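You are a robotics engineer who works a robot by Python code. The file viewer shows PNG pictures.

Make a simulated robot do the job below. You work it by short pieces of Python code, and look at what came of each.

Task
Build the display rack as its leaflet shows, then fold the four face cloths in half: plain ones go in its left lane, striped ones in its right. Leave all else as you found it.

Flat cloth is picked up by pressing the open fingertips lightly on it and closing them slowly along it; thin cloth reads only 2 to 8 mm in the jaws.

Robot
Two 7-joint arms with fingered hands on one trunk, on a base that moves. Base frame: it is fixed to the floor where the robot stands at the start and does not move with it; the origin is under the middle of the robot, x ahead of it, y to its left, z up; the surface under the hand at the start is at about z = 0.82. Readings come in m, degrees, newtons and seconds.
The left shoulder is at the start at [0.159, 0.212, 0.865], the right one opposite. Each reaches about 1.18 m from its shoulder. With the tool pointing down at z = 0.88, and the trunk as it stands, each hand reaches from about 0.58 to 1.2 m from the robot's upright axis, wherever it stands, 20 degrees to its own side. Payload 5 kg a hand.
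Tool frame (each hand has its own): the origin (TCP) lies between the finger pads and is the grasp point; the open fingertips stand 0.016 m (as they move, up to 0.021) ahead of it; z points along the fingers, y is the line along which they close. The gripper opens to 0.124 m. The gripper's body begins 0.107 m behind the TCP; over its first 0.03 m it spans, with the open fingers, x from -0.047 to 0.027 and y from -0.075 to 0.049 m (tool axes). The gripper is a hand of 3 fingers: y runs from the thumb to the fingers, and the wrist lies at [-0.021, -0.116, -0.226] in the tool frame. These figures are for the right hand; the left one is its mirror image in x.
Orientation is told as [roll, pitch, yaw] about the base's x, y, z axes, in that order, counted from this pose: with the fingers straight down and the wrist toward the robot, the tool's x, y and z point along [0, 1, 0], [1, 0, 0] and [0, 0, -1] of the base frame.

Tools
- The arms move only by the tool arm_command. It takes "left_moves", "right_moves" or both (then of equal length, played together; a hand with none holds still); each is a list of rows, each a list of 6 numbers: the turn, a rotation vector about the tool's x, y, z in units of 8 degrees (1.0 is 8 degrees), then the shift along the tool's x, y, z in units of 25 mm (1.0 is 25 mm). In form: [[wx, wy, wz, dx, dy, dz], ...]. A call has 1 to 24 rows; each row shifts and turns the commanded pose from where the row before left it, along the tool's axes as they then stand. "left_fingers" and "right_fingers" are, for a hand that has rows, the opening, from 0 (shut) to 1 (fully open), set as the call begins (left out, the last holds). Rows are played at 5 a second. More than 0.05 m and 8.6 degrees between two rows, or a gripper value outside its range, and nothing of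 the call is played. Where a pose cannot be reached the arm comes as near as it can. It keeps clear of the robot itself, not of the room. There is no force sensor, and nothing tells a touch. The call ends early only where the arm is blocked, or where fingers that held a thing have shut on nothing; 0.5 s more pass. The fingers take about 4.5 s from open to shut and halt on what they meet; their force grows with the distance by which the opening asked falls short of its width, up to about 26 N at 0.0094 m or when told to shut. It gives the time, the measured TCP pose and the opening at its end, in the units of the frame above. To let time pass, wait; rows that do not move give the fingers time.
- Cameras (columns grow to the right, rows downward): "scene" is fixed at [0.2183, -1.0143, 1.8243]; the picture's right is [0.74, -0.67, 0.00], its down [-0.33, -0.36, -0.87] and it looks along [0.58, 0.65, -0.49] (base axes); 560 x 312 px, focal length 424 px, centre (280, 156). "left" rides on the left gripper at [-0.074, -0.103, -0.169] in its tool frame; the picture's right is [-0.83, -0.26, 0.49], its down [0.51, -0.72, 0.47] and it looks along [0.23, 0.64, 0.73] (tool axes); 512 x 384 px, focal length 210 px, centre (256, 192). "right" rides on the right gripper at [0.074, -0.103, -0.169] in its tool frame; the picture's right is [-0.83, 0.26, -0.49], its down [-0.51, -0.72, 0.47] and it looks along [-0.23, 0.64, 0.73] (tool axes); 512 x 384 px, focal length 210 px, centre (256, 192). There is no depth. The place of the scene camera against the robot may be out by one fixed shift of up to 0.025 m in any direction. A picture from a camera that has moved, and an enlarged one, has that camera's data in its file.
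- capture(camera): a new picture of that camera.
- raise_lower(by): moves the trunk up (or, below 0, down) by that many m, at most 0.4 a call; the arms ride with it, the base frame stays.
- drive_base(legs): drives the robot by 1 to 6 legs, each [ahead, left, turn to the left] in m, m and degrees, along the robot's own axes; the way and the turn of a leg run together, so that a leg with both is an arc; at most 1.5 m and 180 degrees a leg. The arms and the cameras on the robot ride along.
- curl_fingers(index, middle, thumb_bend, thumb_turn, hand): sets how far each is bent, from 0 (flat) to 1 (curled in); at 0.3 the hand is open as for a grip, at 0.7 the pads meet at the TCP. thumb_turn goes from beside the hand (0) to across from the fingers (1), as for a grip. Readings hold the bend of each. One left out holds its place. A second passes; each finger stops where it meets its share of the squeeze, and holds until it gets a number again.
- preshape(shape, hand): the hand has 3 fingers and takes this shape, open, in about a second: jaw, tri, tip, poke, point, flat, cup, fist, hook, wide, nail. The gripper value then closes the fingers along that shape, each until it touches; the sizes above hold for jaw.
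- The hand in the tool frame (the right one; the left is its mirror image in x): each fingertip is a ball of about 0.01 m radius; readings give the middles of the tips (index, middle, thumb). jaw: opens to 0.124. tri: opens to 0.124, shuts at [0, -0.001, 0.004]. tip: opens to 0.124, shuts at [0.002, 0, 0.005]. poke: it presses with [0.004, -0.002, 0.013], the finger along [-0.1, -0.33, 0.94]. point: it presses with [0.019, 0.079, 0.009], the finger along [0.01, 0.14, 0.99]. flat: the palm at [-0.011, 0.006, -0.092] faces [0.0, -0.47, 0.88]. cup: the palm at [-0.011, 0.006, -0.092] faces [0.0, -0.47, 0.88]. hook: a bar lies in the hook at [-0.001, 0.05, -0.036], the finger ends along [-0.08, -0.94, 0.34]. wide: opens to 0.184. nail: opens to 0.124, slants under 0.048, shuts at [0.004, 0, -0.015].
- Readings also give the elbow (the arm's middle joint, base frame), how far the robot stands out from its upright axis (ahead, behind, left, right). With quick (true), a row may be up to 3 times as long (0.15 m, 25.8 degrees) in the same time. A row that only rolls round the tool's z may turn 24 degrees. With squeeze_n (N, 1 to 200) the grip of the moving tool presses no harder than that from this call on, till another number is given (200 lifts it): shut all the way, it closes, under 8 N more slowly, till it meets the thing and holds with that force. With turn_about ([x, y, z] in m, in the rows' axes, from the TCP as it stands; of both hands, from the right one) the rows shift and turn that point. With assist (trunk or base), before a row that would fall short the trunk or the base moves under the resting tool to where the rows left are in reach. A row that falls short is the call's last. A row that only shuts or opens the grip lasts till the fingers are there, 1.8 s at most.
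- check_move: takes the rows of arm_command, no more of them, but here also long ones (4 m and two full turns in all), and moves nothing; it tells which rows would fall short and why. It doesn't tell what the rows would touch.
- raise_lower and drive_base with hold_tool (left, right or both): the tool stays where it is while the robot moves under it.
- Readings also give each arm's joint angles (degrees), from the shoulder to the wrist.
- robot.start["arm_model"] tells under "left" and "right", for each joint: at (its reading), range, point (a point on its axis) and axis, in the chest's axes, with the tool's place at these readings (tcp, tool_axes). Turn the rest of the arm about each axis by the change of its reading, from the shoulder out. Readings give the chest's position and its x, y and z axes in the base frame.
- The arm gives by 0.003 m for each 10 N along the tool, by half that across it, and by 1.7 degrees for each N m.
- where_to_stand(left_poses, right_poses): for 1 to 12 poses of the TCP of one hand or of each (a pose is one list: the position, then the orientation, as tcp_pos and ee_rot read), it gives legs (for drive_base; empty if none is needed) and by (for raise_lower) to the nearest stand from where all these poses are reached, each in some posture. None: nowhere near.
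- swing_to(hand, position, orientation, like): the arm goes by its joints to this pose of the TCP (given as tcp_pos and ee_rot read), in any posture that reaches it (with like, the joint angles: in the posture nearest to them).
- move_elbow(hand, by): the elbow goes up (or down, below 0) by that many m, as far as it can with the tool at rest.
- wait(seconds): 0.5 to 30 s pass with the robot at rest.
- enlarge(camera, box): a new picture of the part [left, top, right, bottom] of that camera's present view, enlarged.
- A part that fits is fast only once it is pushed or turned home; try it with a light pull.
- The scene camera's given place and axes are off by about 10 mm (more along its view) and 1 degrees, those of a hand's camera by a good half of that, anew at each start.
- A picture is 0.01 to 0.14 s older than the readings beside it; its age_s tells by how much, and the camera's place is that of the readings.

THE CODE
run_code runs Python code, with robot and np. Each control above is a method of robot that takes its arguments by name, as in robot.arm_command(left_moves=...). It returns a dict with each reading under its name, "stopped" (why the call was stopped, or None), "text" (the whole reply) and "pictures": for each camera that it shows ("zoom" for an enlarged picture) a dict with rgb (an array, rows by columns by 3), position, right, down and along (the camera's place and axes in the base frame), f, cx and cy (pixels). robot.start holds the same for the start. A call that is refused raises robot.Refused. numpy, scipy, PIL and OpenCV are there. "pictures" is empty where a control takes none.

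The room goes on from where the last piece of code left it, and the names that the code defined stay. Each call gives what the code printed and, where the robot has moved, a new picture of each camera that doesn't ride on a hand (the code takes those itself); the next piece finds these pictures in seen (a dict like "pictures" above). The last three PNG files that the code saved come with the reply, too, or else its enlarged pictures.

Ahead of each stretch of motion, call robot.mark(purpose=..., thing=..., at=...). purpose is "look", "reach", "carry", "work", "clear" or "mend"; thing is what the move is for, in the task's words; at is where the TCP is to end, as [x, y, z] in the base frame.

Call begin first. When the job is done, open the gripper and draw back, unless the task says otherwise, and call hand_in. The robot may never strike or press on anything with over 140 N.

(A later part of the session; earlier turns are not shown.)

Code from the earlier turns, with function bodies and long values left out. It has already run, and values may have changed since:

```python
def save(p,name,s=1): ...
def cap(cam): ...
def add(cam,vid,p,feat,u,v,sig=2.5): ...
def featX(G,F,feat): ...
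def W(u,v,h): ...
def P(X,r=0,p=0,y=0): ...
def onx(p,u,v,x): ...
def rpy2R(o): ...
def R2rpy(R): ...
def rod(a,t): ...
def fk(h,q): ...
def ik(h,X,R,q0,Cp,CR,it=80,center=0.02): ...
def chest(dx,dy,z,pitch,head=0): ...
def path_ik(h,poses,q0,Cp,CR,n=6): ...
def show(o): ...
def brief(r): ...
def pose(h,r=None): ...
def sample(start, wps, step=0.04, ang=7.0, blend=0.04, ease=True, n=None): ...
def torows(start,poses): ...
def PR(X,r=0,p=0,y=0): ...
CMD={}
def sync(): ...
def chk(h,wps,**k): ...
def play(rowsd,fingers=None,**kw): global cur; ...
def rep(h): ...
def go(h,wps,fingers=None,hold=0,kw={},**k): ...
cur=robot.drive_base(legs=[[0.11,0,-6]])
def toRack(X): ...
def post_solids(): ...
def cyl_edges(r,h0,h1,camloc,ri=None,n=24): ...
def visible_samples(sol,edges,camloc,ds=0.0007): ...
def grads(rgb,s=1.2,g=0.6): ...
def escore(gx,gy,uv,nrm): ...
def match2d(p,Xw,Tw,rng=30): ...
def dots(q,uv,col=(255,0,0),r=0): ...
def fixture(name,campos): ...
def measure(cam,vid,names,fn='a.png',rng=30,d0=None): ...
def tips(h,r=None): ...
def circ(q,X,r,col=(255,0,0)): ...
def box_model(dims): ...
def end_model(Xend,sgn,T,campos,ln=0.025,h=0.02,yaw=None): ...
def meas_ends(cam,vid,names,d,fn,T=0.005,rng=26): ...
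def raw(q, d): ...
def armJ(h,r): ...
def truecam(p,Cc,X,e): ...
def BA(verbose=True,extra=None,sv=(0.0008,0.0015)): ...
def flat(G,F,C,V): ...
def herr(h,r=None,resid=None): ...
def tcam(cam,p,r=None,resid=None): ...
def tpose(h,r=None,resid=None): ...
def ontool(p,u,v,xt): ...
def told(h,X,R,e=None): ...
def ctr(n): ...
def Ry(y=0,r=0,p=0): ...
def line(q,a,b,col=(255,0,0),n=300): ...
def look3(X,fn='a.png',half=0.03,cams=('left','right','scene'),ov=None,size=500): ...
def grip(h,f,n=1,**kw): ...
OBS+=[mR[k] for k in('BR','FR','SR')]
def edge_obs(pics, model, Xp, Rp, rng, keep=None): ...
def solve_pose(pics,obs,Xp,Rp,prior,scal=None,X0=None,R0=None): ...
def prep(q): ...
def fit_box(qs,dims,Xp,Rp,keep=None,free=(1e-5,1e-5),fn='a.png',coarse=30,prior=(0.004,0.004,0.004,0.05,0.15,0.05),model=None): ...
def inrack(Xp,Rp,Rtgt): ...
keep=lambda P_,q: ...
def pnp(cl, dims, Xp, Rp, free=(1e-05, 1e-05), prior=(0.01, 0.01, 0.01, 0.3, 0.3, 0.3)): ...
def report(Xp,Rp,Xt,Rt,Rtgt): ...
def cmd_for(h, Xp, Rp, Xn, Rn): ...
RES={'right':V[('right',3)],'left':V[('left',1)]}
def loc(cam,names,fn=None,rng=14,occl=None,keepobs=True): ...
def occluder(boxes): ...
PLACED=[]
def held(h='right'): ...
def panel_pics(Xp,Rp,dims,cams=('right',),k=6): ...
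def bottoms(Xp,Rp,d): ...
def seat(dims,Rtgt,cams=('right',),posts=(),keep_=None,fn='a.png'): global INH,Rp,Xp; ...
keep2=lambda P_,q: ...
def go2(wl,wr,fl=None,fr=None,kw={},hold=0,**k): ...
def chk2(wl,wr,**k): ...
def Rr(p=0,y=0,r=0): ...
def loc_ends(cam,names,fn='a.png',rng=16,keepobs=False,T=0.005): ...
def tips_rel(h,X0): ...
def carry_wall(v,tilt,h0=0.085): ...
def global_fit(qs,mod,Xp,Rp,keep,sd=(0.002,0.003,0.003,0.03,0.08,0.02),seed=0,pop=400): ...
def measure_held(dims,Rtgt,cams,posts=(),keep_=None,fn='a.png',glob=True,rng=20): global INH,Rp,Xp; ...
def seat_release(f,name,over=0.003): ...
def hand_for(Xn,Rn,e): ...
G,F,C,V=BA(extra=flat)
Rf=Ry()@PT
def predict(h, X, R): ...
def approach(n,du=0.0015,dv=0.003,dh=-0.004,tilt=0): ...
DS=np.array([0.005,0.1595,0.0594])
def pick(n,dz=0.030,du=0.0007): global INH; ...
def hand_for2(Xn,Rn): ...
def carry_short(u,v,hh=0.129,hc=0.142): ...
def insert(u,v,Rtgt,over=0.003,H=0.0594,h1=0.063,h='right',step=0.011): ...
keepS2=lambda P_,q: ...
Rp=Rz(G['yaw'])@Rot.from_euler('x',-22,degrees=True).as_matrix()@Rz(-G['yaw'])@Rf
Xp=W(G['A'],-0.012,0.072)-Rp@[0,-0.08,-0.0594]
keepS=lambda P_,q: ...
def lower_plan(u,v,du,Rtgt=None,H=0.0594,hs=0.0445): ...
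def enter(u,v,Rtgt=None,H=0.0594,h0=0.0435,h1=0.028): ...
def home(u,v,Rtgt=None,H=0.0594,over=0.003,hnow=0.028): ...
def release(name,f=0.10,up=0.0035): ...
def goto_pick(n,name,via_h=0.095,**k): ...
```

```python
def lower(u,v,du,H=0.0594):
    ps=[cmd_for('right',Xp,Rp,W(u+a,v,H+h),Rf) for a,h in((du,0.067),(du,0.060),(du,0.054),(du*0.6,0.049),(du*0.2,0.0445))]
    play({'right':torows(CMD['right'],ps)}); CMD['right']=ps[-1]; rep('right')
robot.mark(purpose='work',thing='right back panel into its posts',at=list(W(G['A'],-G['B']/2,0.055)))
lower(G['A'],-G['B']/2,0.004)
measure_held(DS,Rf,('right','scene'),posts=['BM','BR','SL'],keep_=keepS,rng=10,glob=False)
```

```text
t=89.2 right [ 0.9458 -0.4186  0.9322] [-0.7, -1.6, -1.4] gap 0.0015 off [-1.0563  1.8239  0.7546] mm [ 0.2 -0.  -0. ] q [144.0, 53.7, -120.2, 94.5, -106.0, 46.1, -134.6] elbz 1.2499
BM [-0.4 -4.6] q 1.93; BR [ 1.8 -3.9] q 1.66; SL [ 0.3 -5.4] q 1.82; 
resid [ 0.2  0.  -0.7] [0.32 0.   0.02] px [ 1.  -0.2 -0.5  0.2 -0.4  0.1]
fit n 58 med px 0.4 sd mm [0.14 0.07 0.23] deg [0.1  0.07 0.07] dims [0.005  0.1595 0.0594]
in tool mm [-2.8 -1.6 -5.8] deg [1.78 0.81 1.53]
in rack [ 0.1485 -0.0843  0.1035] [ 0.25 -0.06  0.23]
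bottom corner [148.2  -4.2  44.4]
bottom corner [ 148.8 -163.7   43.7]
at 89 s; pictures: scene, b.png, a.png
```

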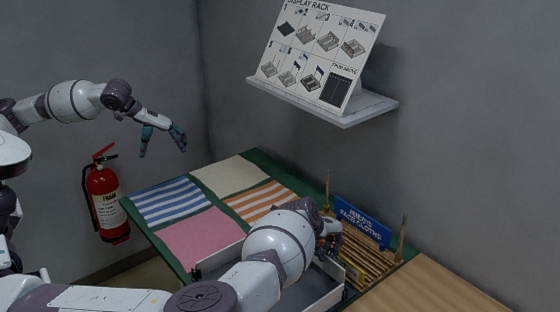

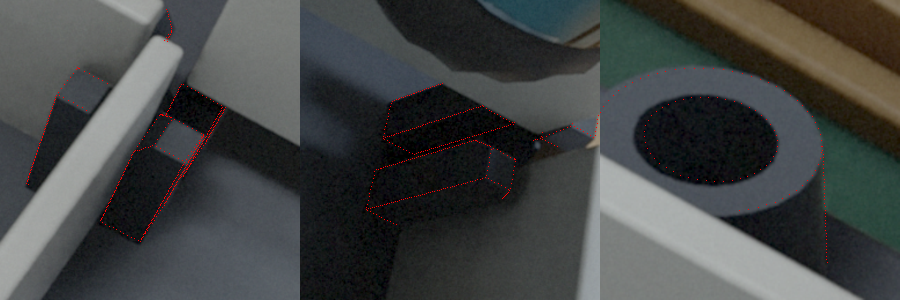

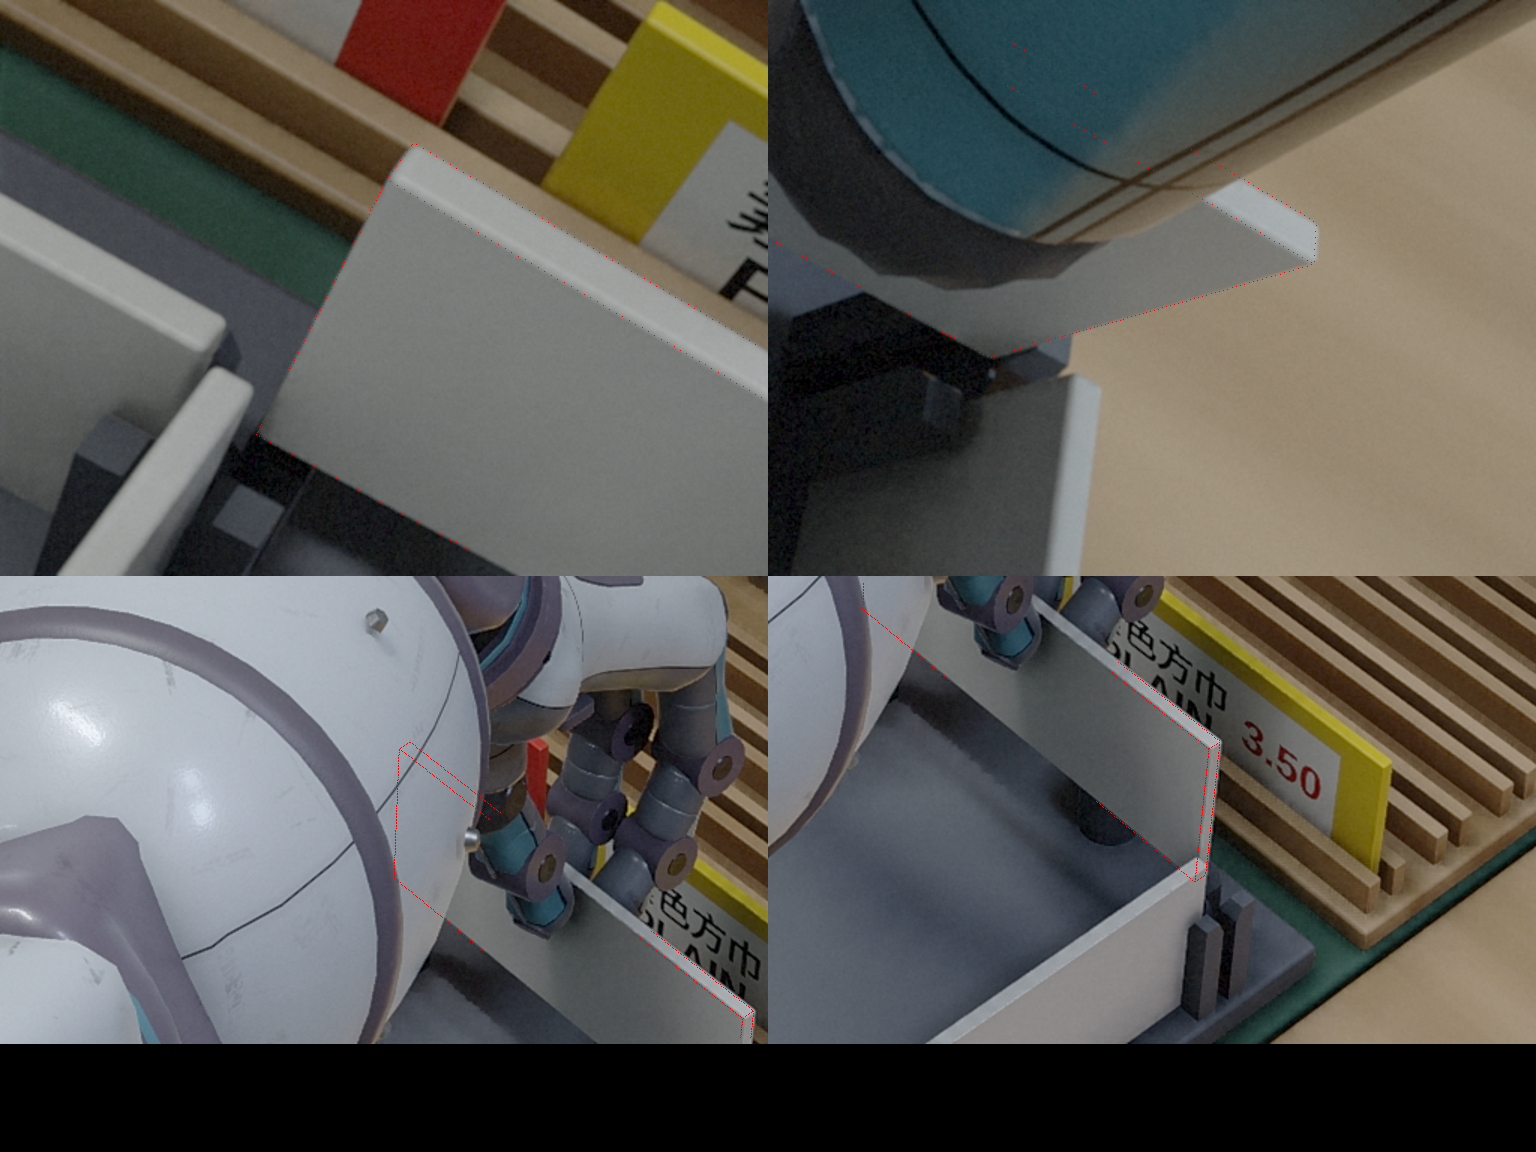

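```python
home(G['A'],-G['B']/2,hnow=0.046)
measure_held(DS,Rf,('right','scene'),posts=['BM','BR'],keep_=keepS2,rng=10,glob=True)
```

```text
t=91.2 right [ 0.9442 -0.4185  0.8879] [-1.3, -1.8, -1.9] gap 0.0015 off [-1.3413  1.7362  3.5534] mm [-0.2 -0.3 -0.3] q [141.2, 53.1, -121.9, 94.6, -110.9, 43.5, -130.3] elbz 1.2361
BM [-0.1  2.3] q 2.18; BR [-0.7 -0.2] q 1.58; 
resid [ 0.3  0.3 -0.5] [ 0.13 -0.01 -0.2 ] px [ 0.2 -0.2 -0.2  0.2]
global [np.float64(0.643), np.float64(0.642), np.float64(0.642), np.float64(0.642)]
fit n 43 med px 0.24 sd mm [0.22 0.1  0.32] deg [0.26 0.12 0.17] dims [0.005  0.1595 0.0594]
in tool mm [-3.8 -2.1 -6.3] deg [1.76 2.14 0.84]
in rack [ 0.1466 -0.0848  0.0601] [ 0.79 -0.3   0.21]
bottom corner [146.6  -4.3   1.8]
bottom corner [ 147.2 -163.8   -0.4]
at 91 s; pictures: scene, b.png, a.png
```

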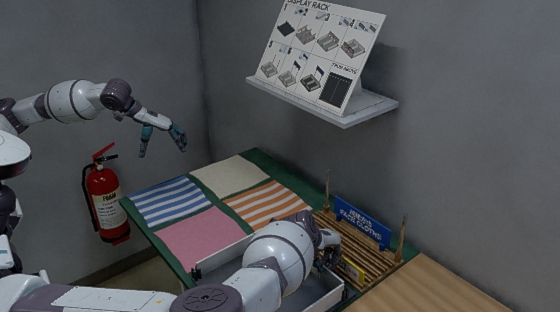

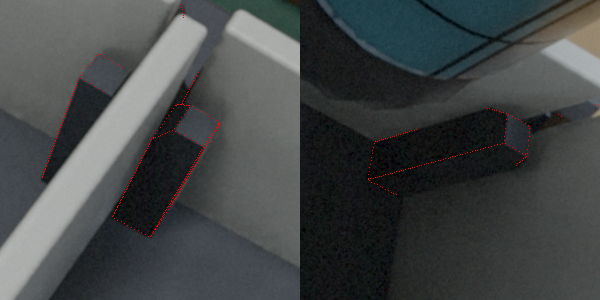

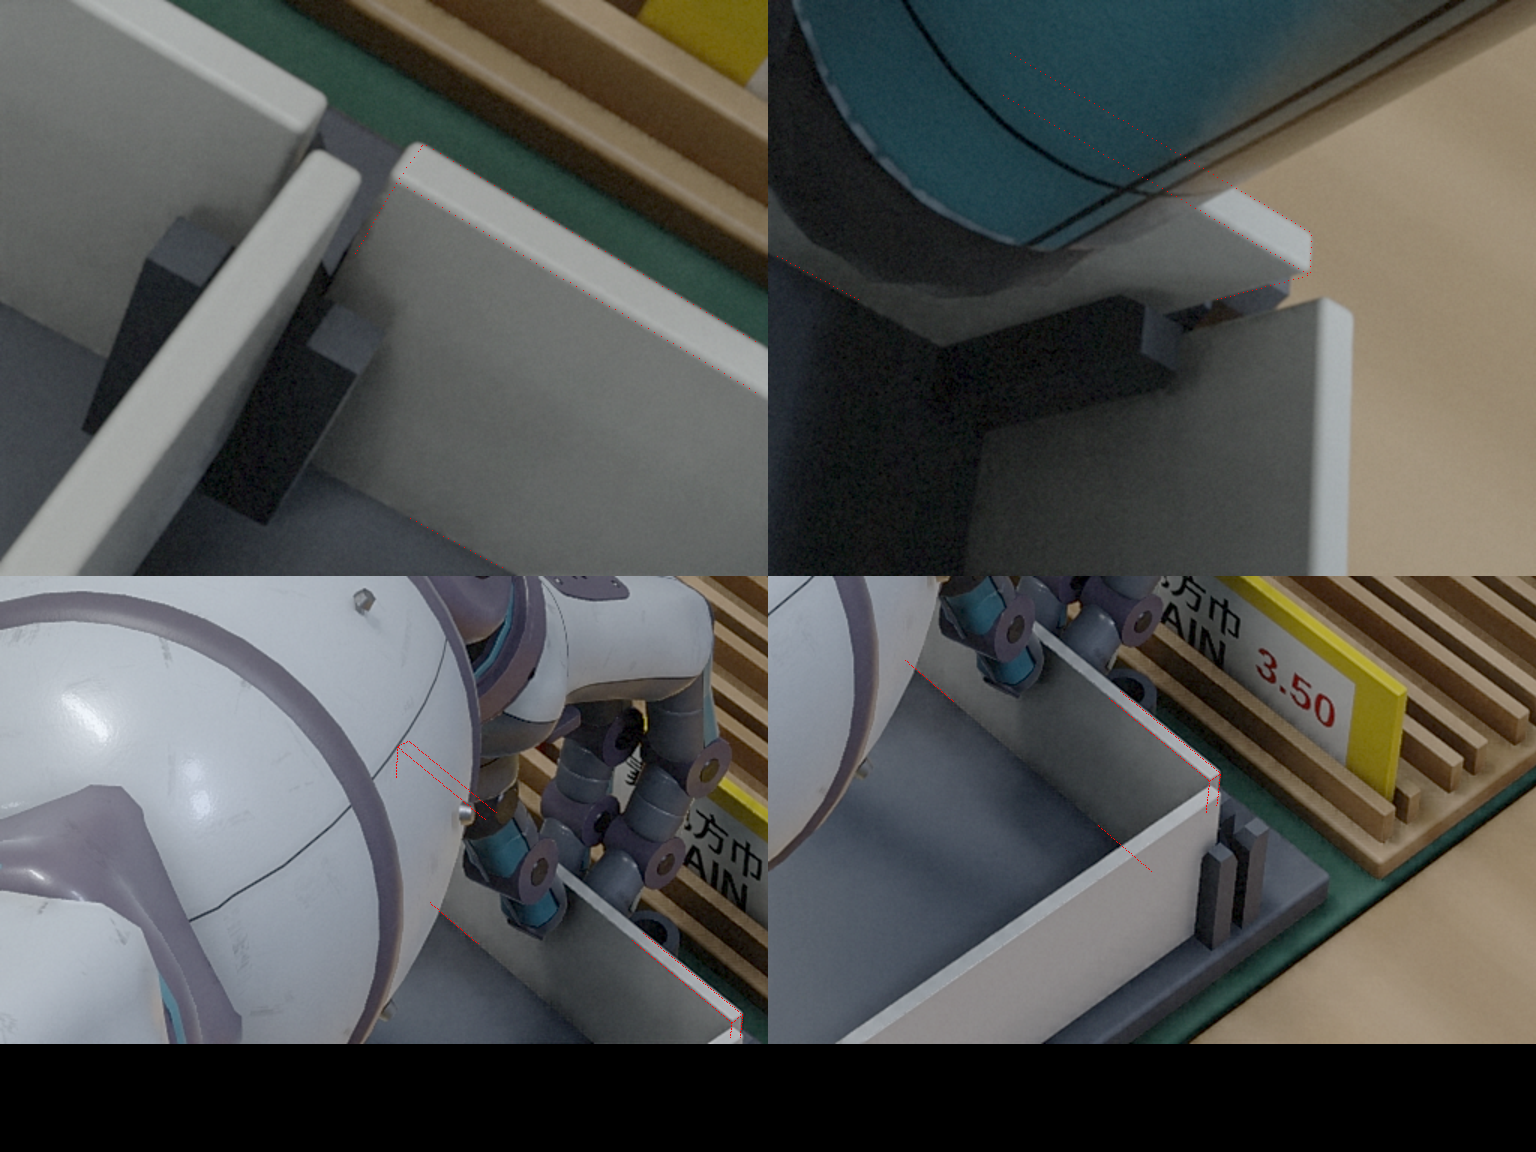

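```python
release('right back panel',f=0.13); PLACED.append((W(G['A'],-G['B']/2,0.06),Rf,DS))
goto_pick('yel','yellow front (plain)',du=0.001,dv=0.003,dh=-0.007)
loc_ends('right',['red+','red-','yel+','sign+'])
print(cur['right_fingertips']); print(tips_rel('right',ctr('yel')))
for v in(1,-1):
    Ta=predict('right',W(-G['A']-0.004,v*G['B']/2+0.003,0.135),Rr(0)); Tb=(Ta[0]-[0,0,0.085],Ta[1])
    chk('right',[(CMD['right'][0]+[0,0,0.05],CMD['right'][1]),Ta,Tb],step=0.03,blend=0.01)
```

```text
t=92.1 right [ 0.9441 -0.4184  0.8879] [-1.4, -1.7, -1.9] gap 0.0073 off [-1.4413  1.8362  0.0534] mm [-0.3 -0.2 -0.3] q [141.3, 53.1, -121.8, 94.8, -110.9, 43.7, -130.3] elbz 1.236
t=94.0 right [ 1.0195 -0.4335  0.9125] [0.2, 0.3, -3.3] gap 0.016 off [-1.0624  1.3725  1.1009] mm [ 0.   0.1 -0.2] q [138.5, 45.7, -118.3, 78.3, -96.9, 44.1, -143.3] elbz 1.2359
red- [4.1 1. ] 2.13; yel+ [ 0.7 -1.5] 2.43; sign+ [4.  0.4] 2.1; 
resid [-0.5  0.5 -0.1] [-0.    0.02  0.02] px [-0.5 -1.9  2.6  0.5 -0.   0. ]
[[0.0083, 0.0188, 0.0044], [-0.0162, 0.0172, 0.0053], [0.0008, -0.0192, 0.004]]
[[ 19.   12.3  18.8]
 [ 17.4 -12.2  17.9]
 [-19.    4.9  19.3]]
21 rows; every row is in reach
right fingertips at the last pose, as now bent (base frame): [[0.672, -0.225, 0.88], [0.67, -0.249, 0.879], [0.634, -0.231, 0.88]]
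20 rows; every row is in reach
right fingertips at the last pose, as now bent (base frame): [[0.662, -0.392, 0.881], [0.66, -0.416, 0.88], [0.625, -0.398, 0.881]]
at 94 s; pictures: scene, a.png
```

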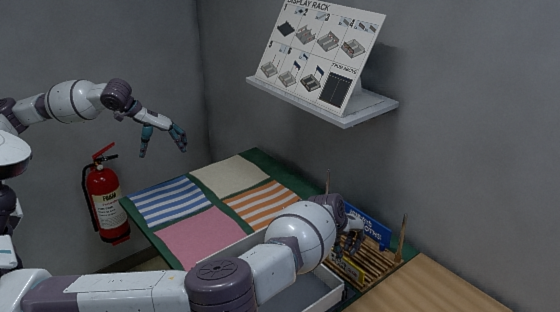

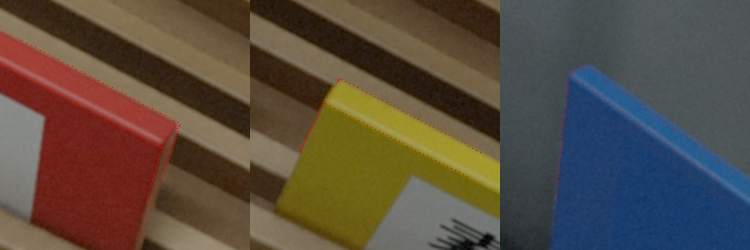

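```python
pick('yel',dz=0.030,du=0.001)
robot.mark(purpose='carry',thing='yellow front (plain)',at=list(W(-G['A'],G['B']/2,0.053)))
go('right',carry_short(-G['A']-0.004,G['B']/2),step=0.03,blend=0.018)
RES['right']=np.array([0.0003,0.0003,0,0,0,0])
measure_held(DS,Rf,('right','scene'),posts=['FL','FM','BL'],keep_=keepS,rng=18)
```

```text
t=95.2 right [ 1.0208 -0.4332  0.8825] [0.2, 0.2, -3.3] gap 0.016 off [-0.7609  1.7263  1.1009] mm [ 0.  -0.  -0.2] q [137.3, 45.1, -120.1, 77.9, -97.9, 41.4, -141.7] elbz 1.2271
[[ 20.4  12.7 -11.1]
 [ 18.8 -11.8 -12. ]
 [-17.6   5.3 -10.7]]
t=96.6 right [ 1.0207 -0.433   0.8822] [0.2, 0.2, -3.3] gap 0.0 off [-0.8609  1.9263  0.8009] mm [ 0.  -0.  -0.2] q [137.3, 45.1, -120.1, 78.0, -98.0, 41.4, -141.8] elbz 1.2259
[[0.0085, 0.0105, 0.0055], [-0.0146, 0.0096, 0.0051], [0.0004, -0.01, 0.0035]]
t=100.9 right [ 0.6539 -0.2314  0.9565] [0.2, 0.4, -3.3] gap 0.0 off [-1.2136  1.8379 -0.0021] mm [ 0.1 -0.  -0.1] q [147.4, 61.7, -112.0, 143.0, -120.0, 74.1, -95.8] elbz 1.2481
FL [-0.8  2.4] q 3.28; FM [0.6 1.2] q 2.13; BL [-21.3 -13.4] q 2.44; 
resid [-0.   1.2 -0.7] [-0.63  0.01 -1.29] px [ -2.6   0.7   0.3 -16.7   7.4   0.6]
global [np.float64(0.613), np.float64(0.613), np.float64(0.612), np.float64(0.611)]
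fit n 39 med px 0.24 sd mm [0.13 0.12 0.19] deg [0.15 0.07 0.1 ] dims [0.005  0.1595 0.0594]
in tool mm [-3.7  0.  -6.3] deg [ 2.36 -0.29  1.13]
in rack [-0.1516  0.0871  0.1275] [-0.79  2.33 -2.62]
bottom corner [-150.4  166.    67. ]
bottom corner [-157.7    6.6   69.3]
at 101 s; pictures: scene, b.png, a.png
```

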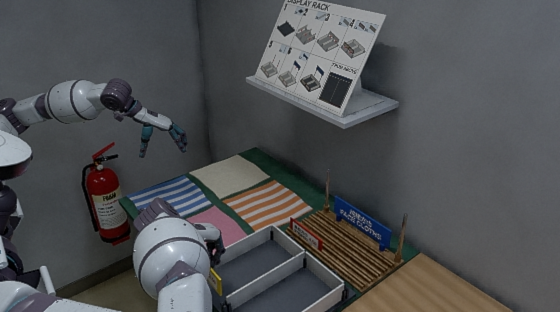

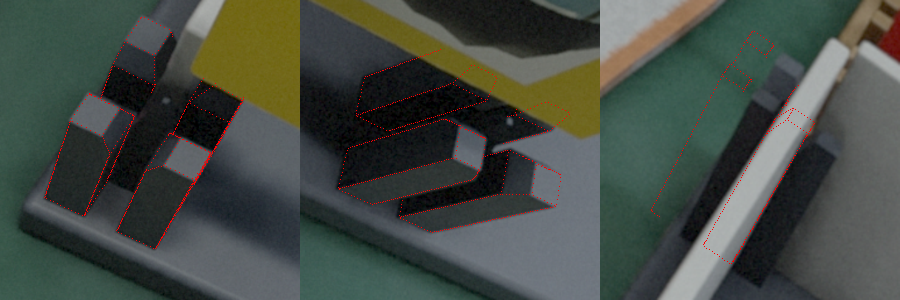

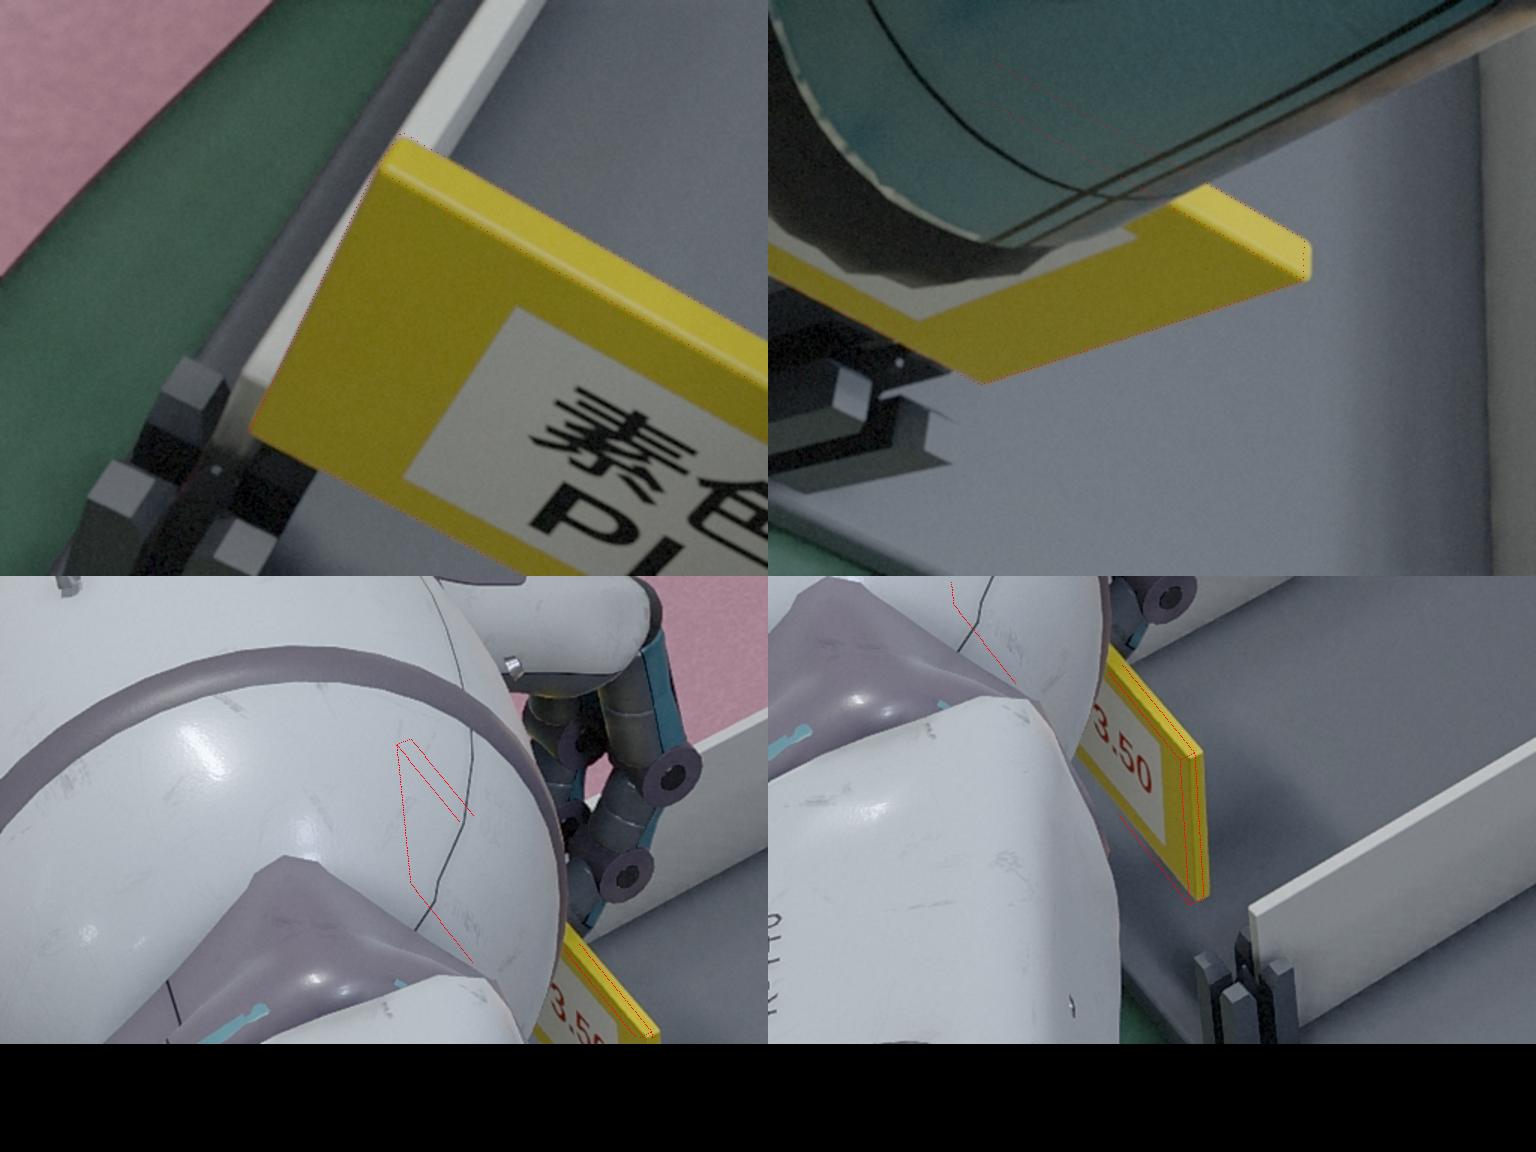

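```python
OBS[:]=[o for o in OBS if not(o[0]=='right' and o[1]>=21)]
RES['right']=np.array([0.0003,0.0003,0,0,0,0])
measure_held(DS,Rf,('right','scene'),posts=['FL','FM'],keep_=keepS,rng=10)
```

```text
FL [-0.7  2.2] q 2.44; FM [0.1 1.2] q 2.17; 
resid [0.6 0.3 0.1] [ 0.04 -0.02 -0.05] px [ 0.  -0.1 -0.1  0. ]
global [np.float64(0.69), np.float64(0.689), np.float64(0.689), np.float64(0.688)]
fit n 54 med px 0.24 sd mm [0.12 0.13 0.19] deg [0.15 0.07 0.1 ] dims [0.005  0.1595 0.0594]
in tool mm [-3.7  0.  -6.3] deg [ 2.34 -0.35  1.16]
in rack [-0.1509  0.0862  0.1283] [-0.21  2.32 -1.4 ]
bottom corner [-151.4  165.7   68.6]
bottom corner [-155.2    6.3   69.3]
at 101 s; pictures: b.png, a.png
```

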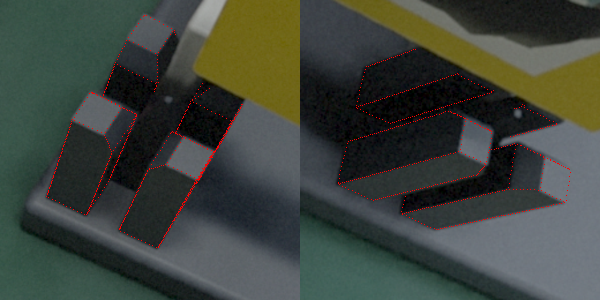

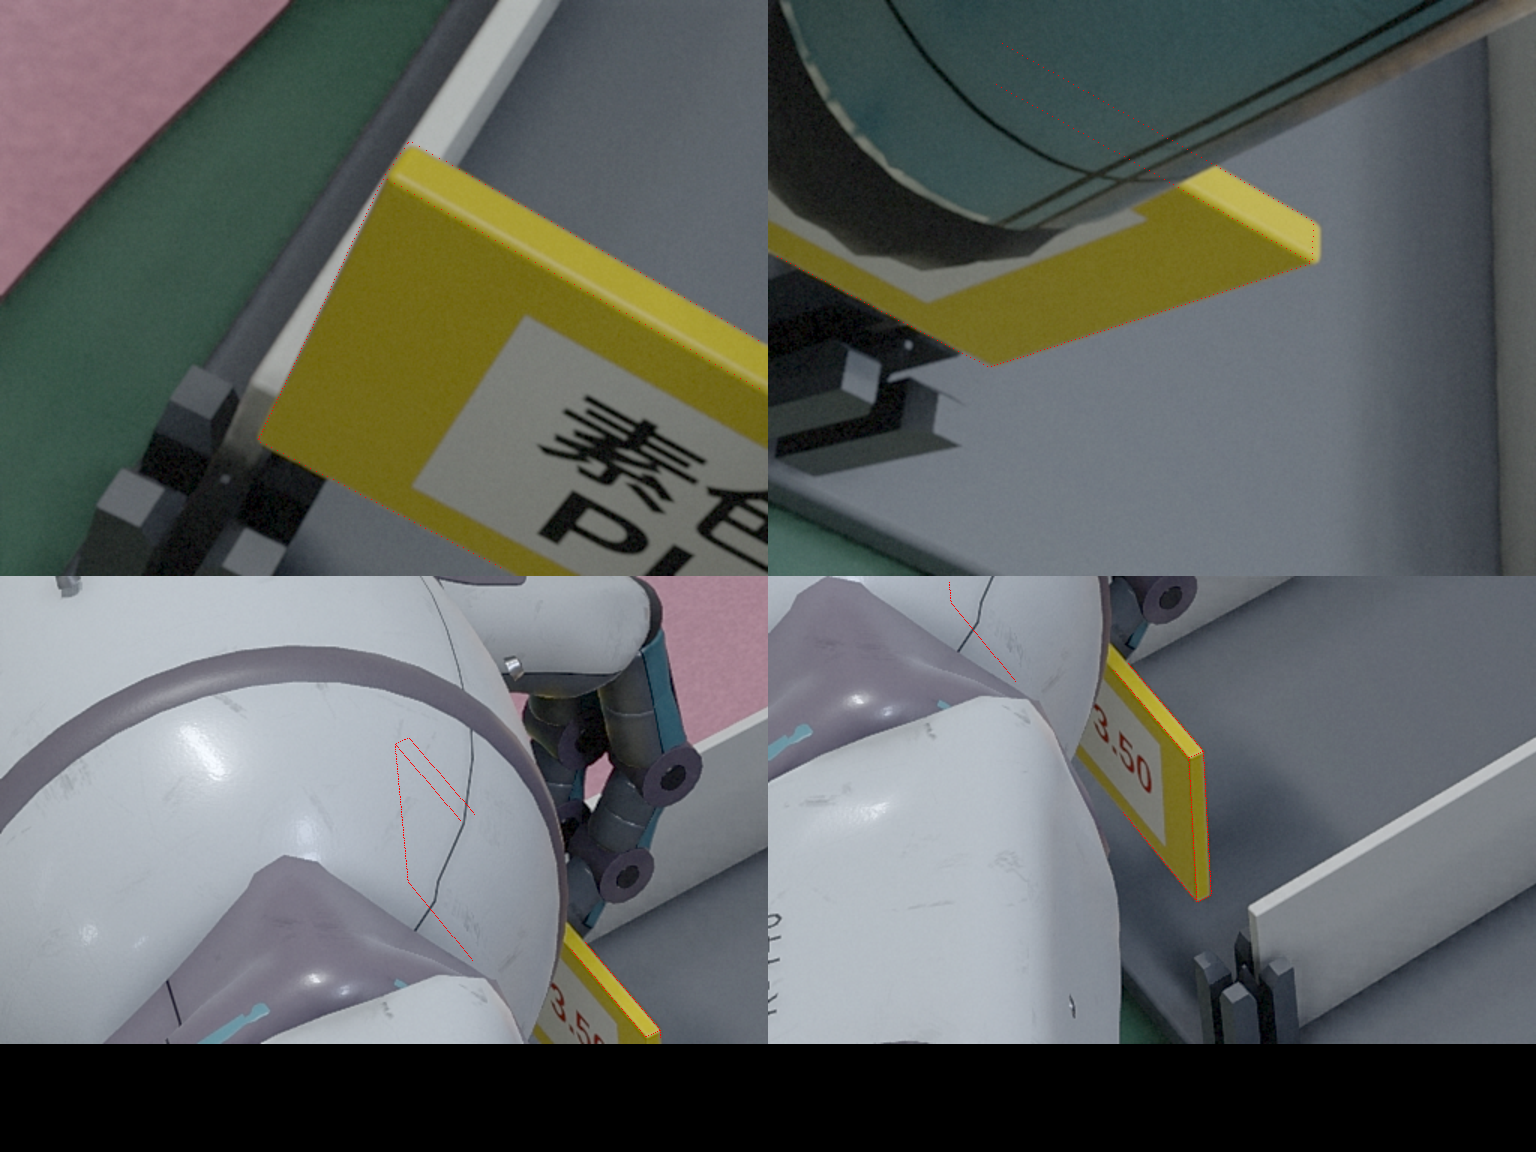

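```python
u_,v_=-G['A'],G['B']/2
ps=[cmd_for('right',Xp,Rp,W(u_+a,v_,0.0594+h),Rf) for a,h in((-0.004,0.067),(-0.004,0.054),(0,0.044),(0,0.02),(0,-0.004))]
t=robot.check_move(right_moves=torows(CMD['right'],ps))['text']; print(t)
if t.startswith('every'):
    robot.mark(purpose='work',thing='yellow front into the left front posts',at=list(W(u_,v_,0.053)))
    lower(u_,v_,-0.004)
    measure_held(DS,Rf,('right','scene'),posts=['FL','FM'],keep_=keepS,rng=10,glob=False)
```

```text
every row is in reach
right fingertips at the last pose, as now bent (base frame): [[0.669, -0.226, 0.878], [0.668, -0.249, 0.878], [0.648, -0.233, 0.879]]
t=102.3 right [ 0.6578 -0.2339  0.931 ] [0.1, -1.7, -2.0] gap 0.0 off [-0.4436  1.5696 -1.099 ] mm [-0.2  0.2 -0.2] q [145.0, 62.3, -114.6, 143.7, -127.1, 72.1, -94.7] elbz 1.235
FL [ 0.7 -0.3] q 2.18; FM [-0.  -0.9] q 2.5; 
resid [0.4 0.4 0.2] [ 0.04 -0.01 -0.06] px [ 0.  -0.1 -0.   0.1]
fit n 61 med px 0.22 sd mm [0.13 0.08 0.19] deg [0.14 0.07 0.1 ] dims [0.005  0.1595 0.0594]
in tool mm [-3.8 -0.1 -6.8] deg [ 2.42 -0.35  1.14]
in rack [-0.1473  0.0839  0.1035] [-0.3   0.31 -0.08]
bottom corner [-147.5  163.3   43.6]
bottom corner [-147.7    3.8   44.5]
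at 102 s; pictures: scene, b.png, a.png
```

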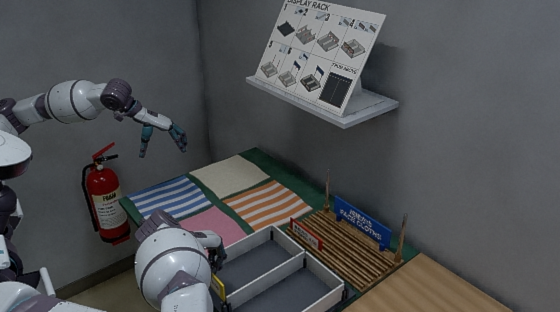

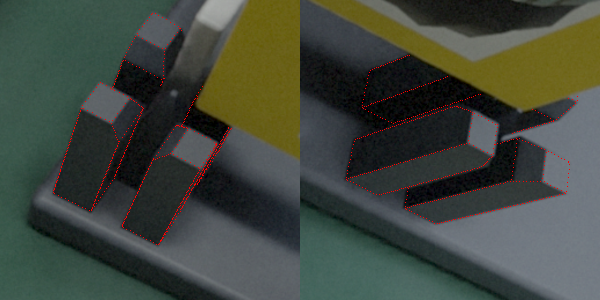

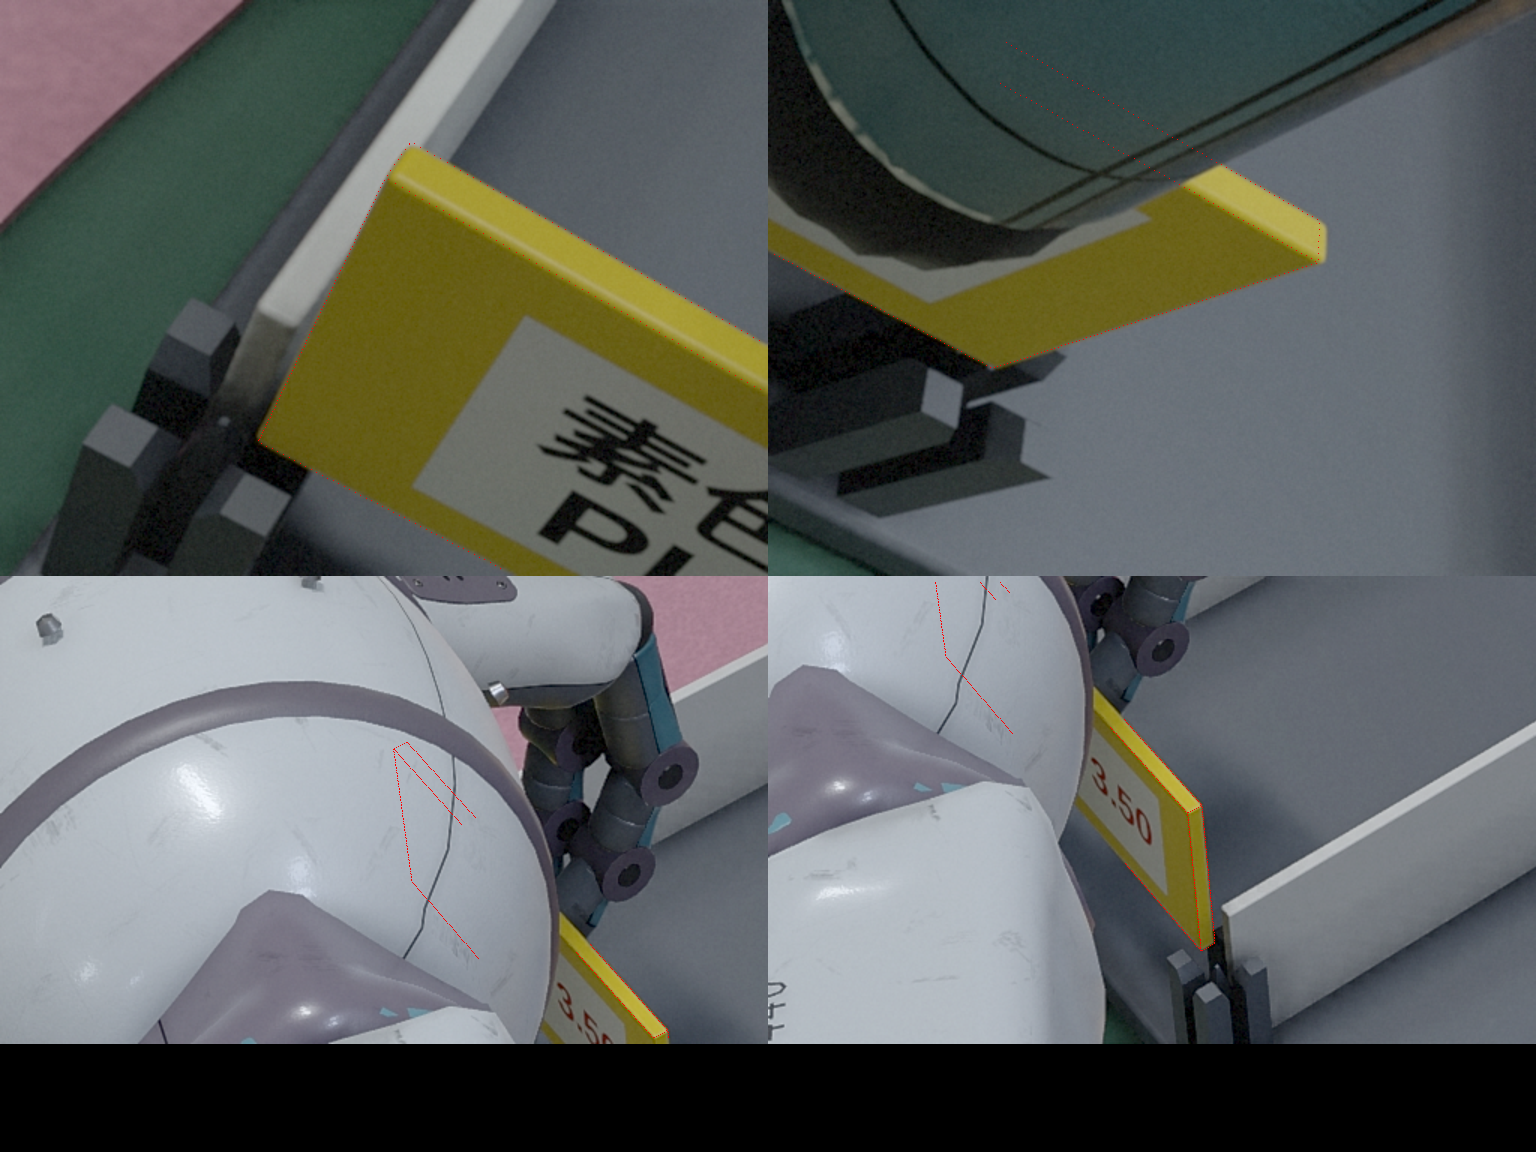

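```python
home(u_,v_,hnow=0.045,over=0.0035)
measure_held(DS,Rf,('right','scene'),posts=['FL','FM'],keep_=keepS2,rng=10,glob=False)
```

```text
t=104.3 right [ 0.6577 -0.2338  0.8861] [0.4, -2.5, -1.9] gap 0.0 off [-0.7472  1.412   1.5596] mm [-0.2 -0.3 -0.2] q [139.0, 62.2, -116.4, 143.6, -135.8, 70.9, -91.8] elbz 1.209
FL [-1.7  0.9] q 2.08; FM [-1.2  0.5] q 2.74; 
resid [0.6 0.2 0.4] [ 0.05 -0.01 -0.08] px [ 0.1 -0.2 -0.   0.1]
fit n 49 med px 0.19 sd mm [0.17 0.1  0.25] deg [0.21 0.13 0.14] dims [0.005  0.1595 0.0594]
in tool mm [-3.4  0.4 -5.8] deg [ 2.78 -1.53  1.85]
in rack [-0.1465  0.0842  0.0578] [-1.12 -0.13 -0.72]
bottom corner [-145.3  162.8   -3.1]
bottom corner [-147.3    3.3    0. ]
at 104 s; pictures: scene, b.png, a.png
```

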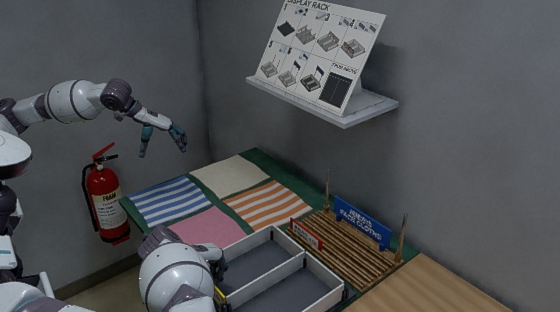

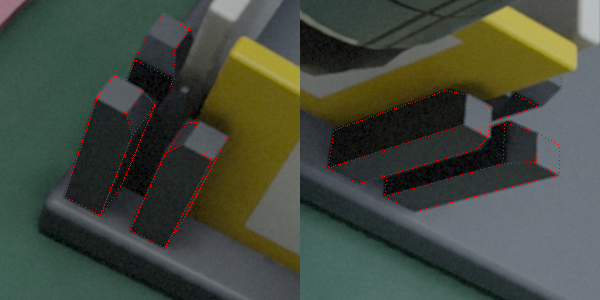

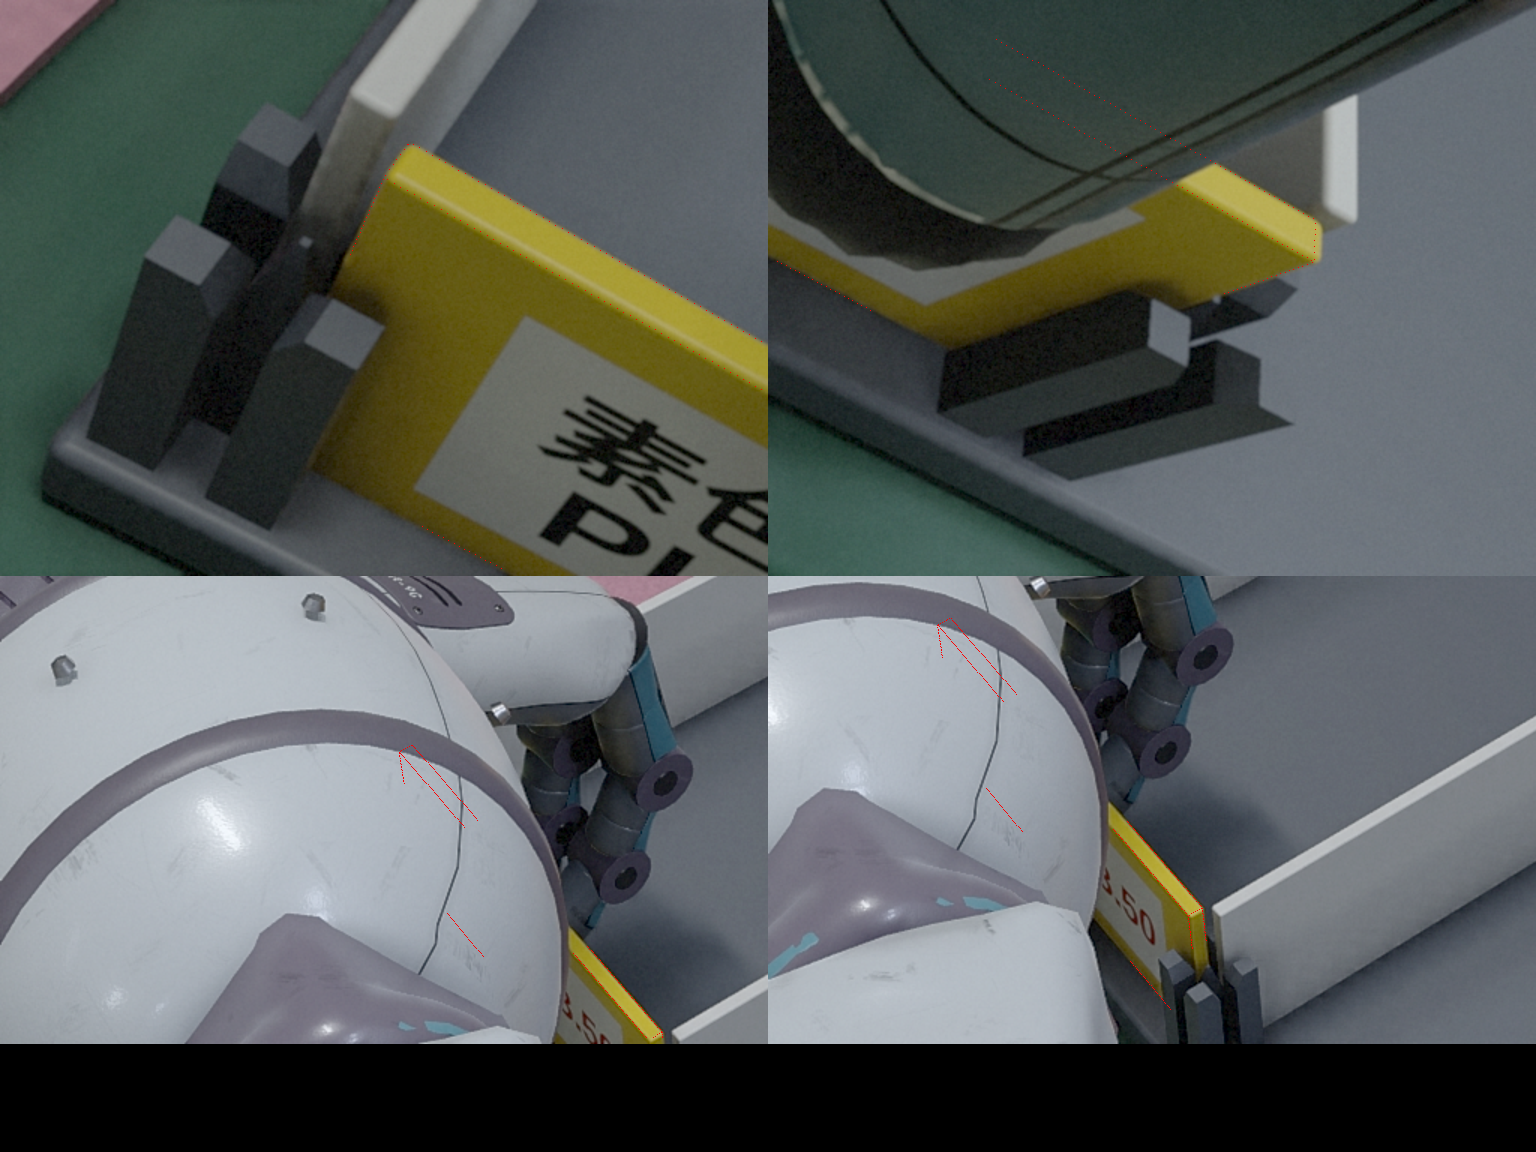

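```python
release('yellow front (plain)',f=0.13,up=0.002); PLACED.append((W(-G['A'],G['B']/2,0.06),Rf,DS))
goto_pick('red','red front (striped)',du=0.001,dv=0.003,dh=-0.007)
loc_ends('right',['red+','sign+'])
print(cur['right_fingertips']); print(tips_rel('right',ctr('red')))
```

```text
t=105.1 right [ 0.6576 -0.2338  0.8862] [0.4, -2.4, -2.0] gap 0.0027 off [-0.8472  1.412  -0.3404] mm [-0.2 -0.2 -0.3] q [139.4, 62.0, -117.2, 143.5, -136.0, 70.6, -91.4] elbz 1.2131
t=108.8 right [ 1.0297 -0.2562  0.9121] [0.1, 0.2, -3.3] gap 0.0163 off [-0.3386  0.5757  0.7569] mm [-0.1 -0.1 -0.2] q [134.6, 35.4, -110.8, 83.1, -108.7, 52.7, -124.6] elbz 1.2261
red+ [-0.6 -0.8] 2.28; sign+ [-0.4 -0.6] 2.02; 
resid [-0.1 -0.2 -0. ] [-0.   -0.    0.01] px [ 0.  0. -0. -0.]
[[0.007, 0.0183, 0.0049], [-0.0162, 0.0181, 0.0044], [-0.0004, -0.0182, 0.0039]]
[[ 19.8   9.6  18.1]
 [ 19.5 -13.6  18.6]
 [-16.7   2.3  19. ]]
at 109 s; pictures: scene, a.png
```

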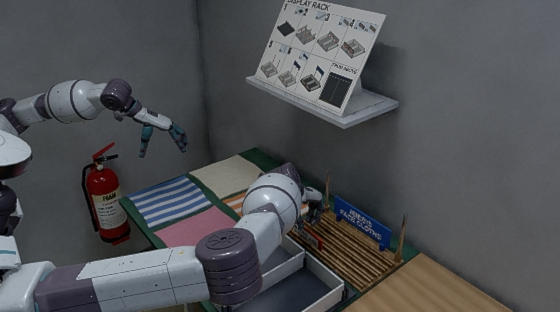

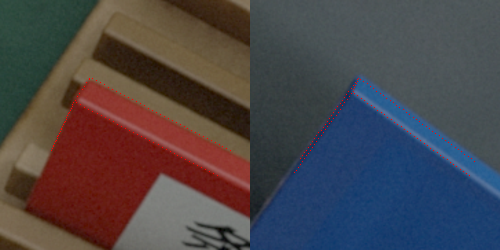

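```python
pick('red',dz=0.030,du=-0.0005)
u_,v_=-G['A'],-G['B']/2
robot.mark(purpose='carry',thing='red front (striped)',at=list(W(u_,v_,0.053)))
go('right',carry_short(u_-0.004,v_),step=0.03,blend=0.018)
RES['right']=np.array([0.0003,0.0003,0,0,0,0])
measure_held(DS,Rf,('right','scene'),posts=['FM','FR'],keep_=keepS,rng=14)
save(cap('right'),'c.png',2)
```

```text
t=110.0 right [ 1.0288 -0.2558  0.8823] [0.1, 0.1, -3.3] gap 0.0163 off [-0.7393  0.9488  0.9569] mm [-0.1 -0.2 -0.2] q [133.0, 35.0, -112.3, 83.1, -110.8, 50.5, -122.6] elbz 1.216
[[ 19.   10.  -11.7]
 [ 18.7 -13.2 -11.2]
 [-17.5   2.7 -10.8]]
t=111.4 right [ 1.0295 -0.2563  0.8817] [0.1, 0.1, -3.2] gap 0.0015 off [-0.0393  0.4488  0.3569] mm [-0.1 -0.2 -0.1] q [133.0, 35.0, -112.3, 82.9, -110.8, 50.4, -122.7] elbz 1.2148
[[0.007, 0.0089, 0.0037], [-0.0153, 0.0086, 0.0051], [0.0001, -0.0097, 0.0032]]
t=115.6 right [ 0.6447 -0.4015  0.9553] [0.1, 0.1, -3.3] gap 0.0015 off [-1.7881  1.6443 -0.9218] mm [ 0.  -0.  -0.2] q [147.3, 86.5, -111.2, 137.8, -115.5, 67.5, -125.9] elbz 1.17
FM [-1.3  1.7] q 2.63; FR [-0.3  0. ] q 2.39; 
resid [0.4 0.2 0.1] [ 0.05 -0.02 -0.09] px [ 0.1 -0.2 -0.1  0.1]
global [np.float64(0.654), np.float64(0.654), np.float64(0.654), np.float64(0.654)]
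fit n 43 med px 0.61 sd mm [0.13 0.07 0.23] deg [0.1  0.12 0.08] dims [0.005  0.1595 0.0594]
in tool mm [-3.2 -1.  -8.4] deg [2.77 0.44 1.1 ]
in rack [-0.1521 -0.084   0.1292] [ 0.42  2.52 -1.42]
bottom corner [-152.7   -3.8   70.4]
bottom corner [-156.7 -163.2   69.3]
at 116 s; pictures: scene, b.png, a.png, c.png
```

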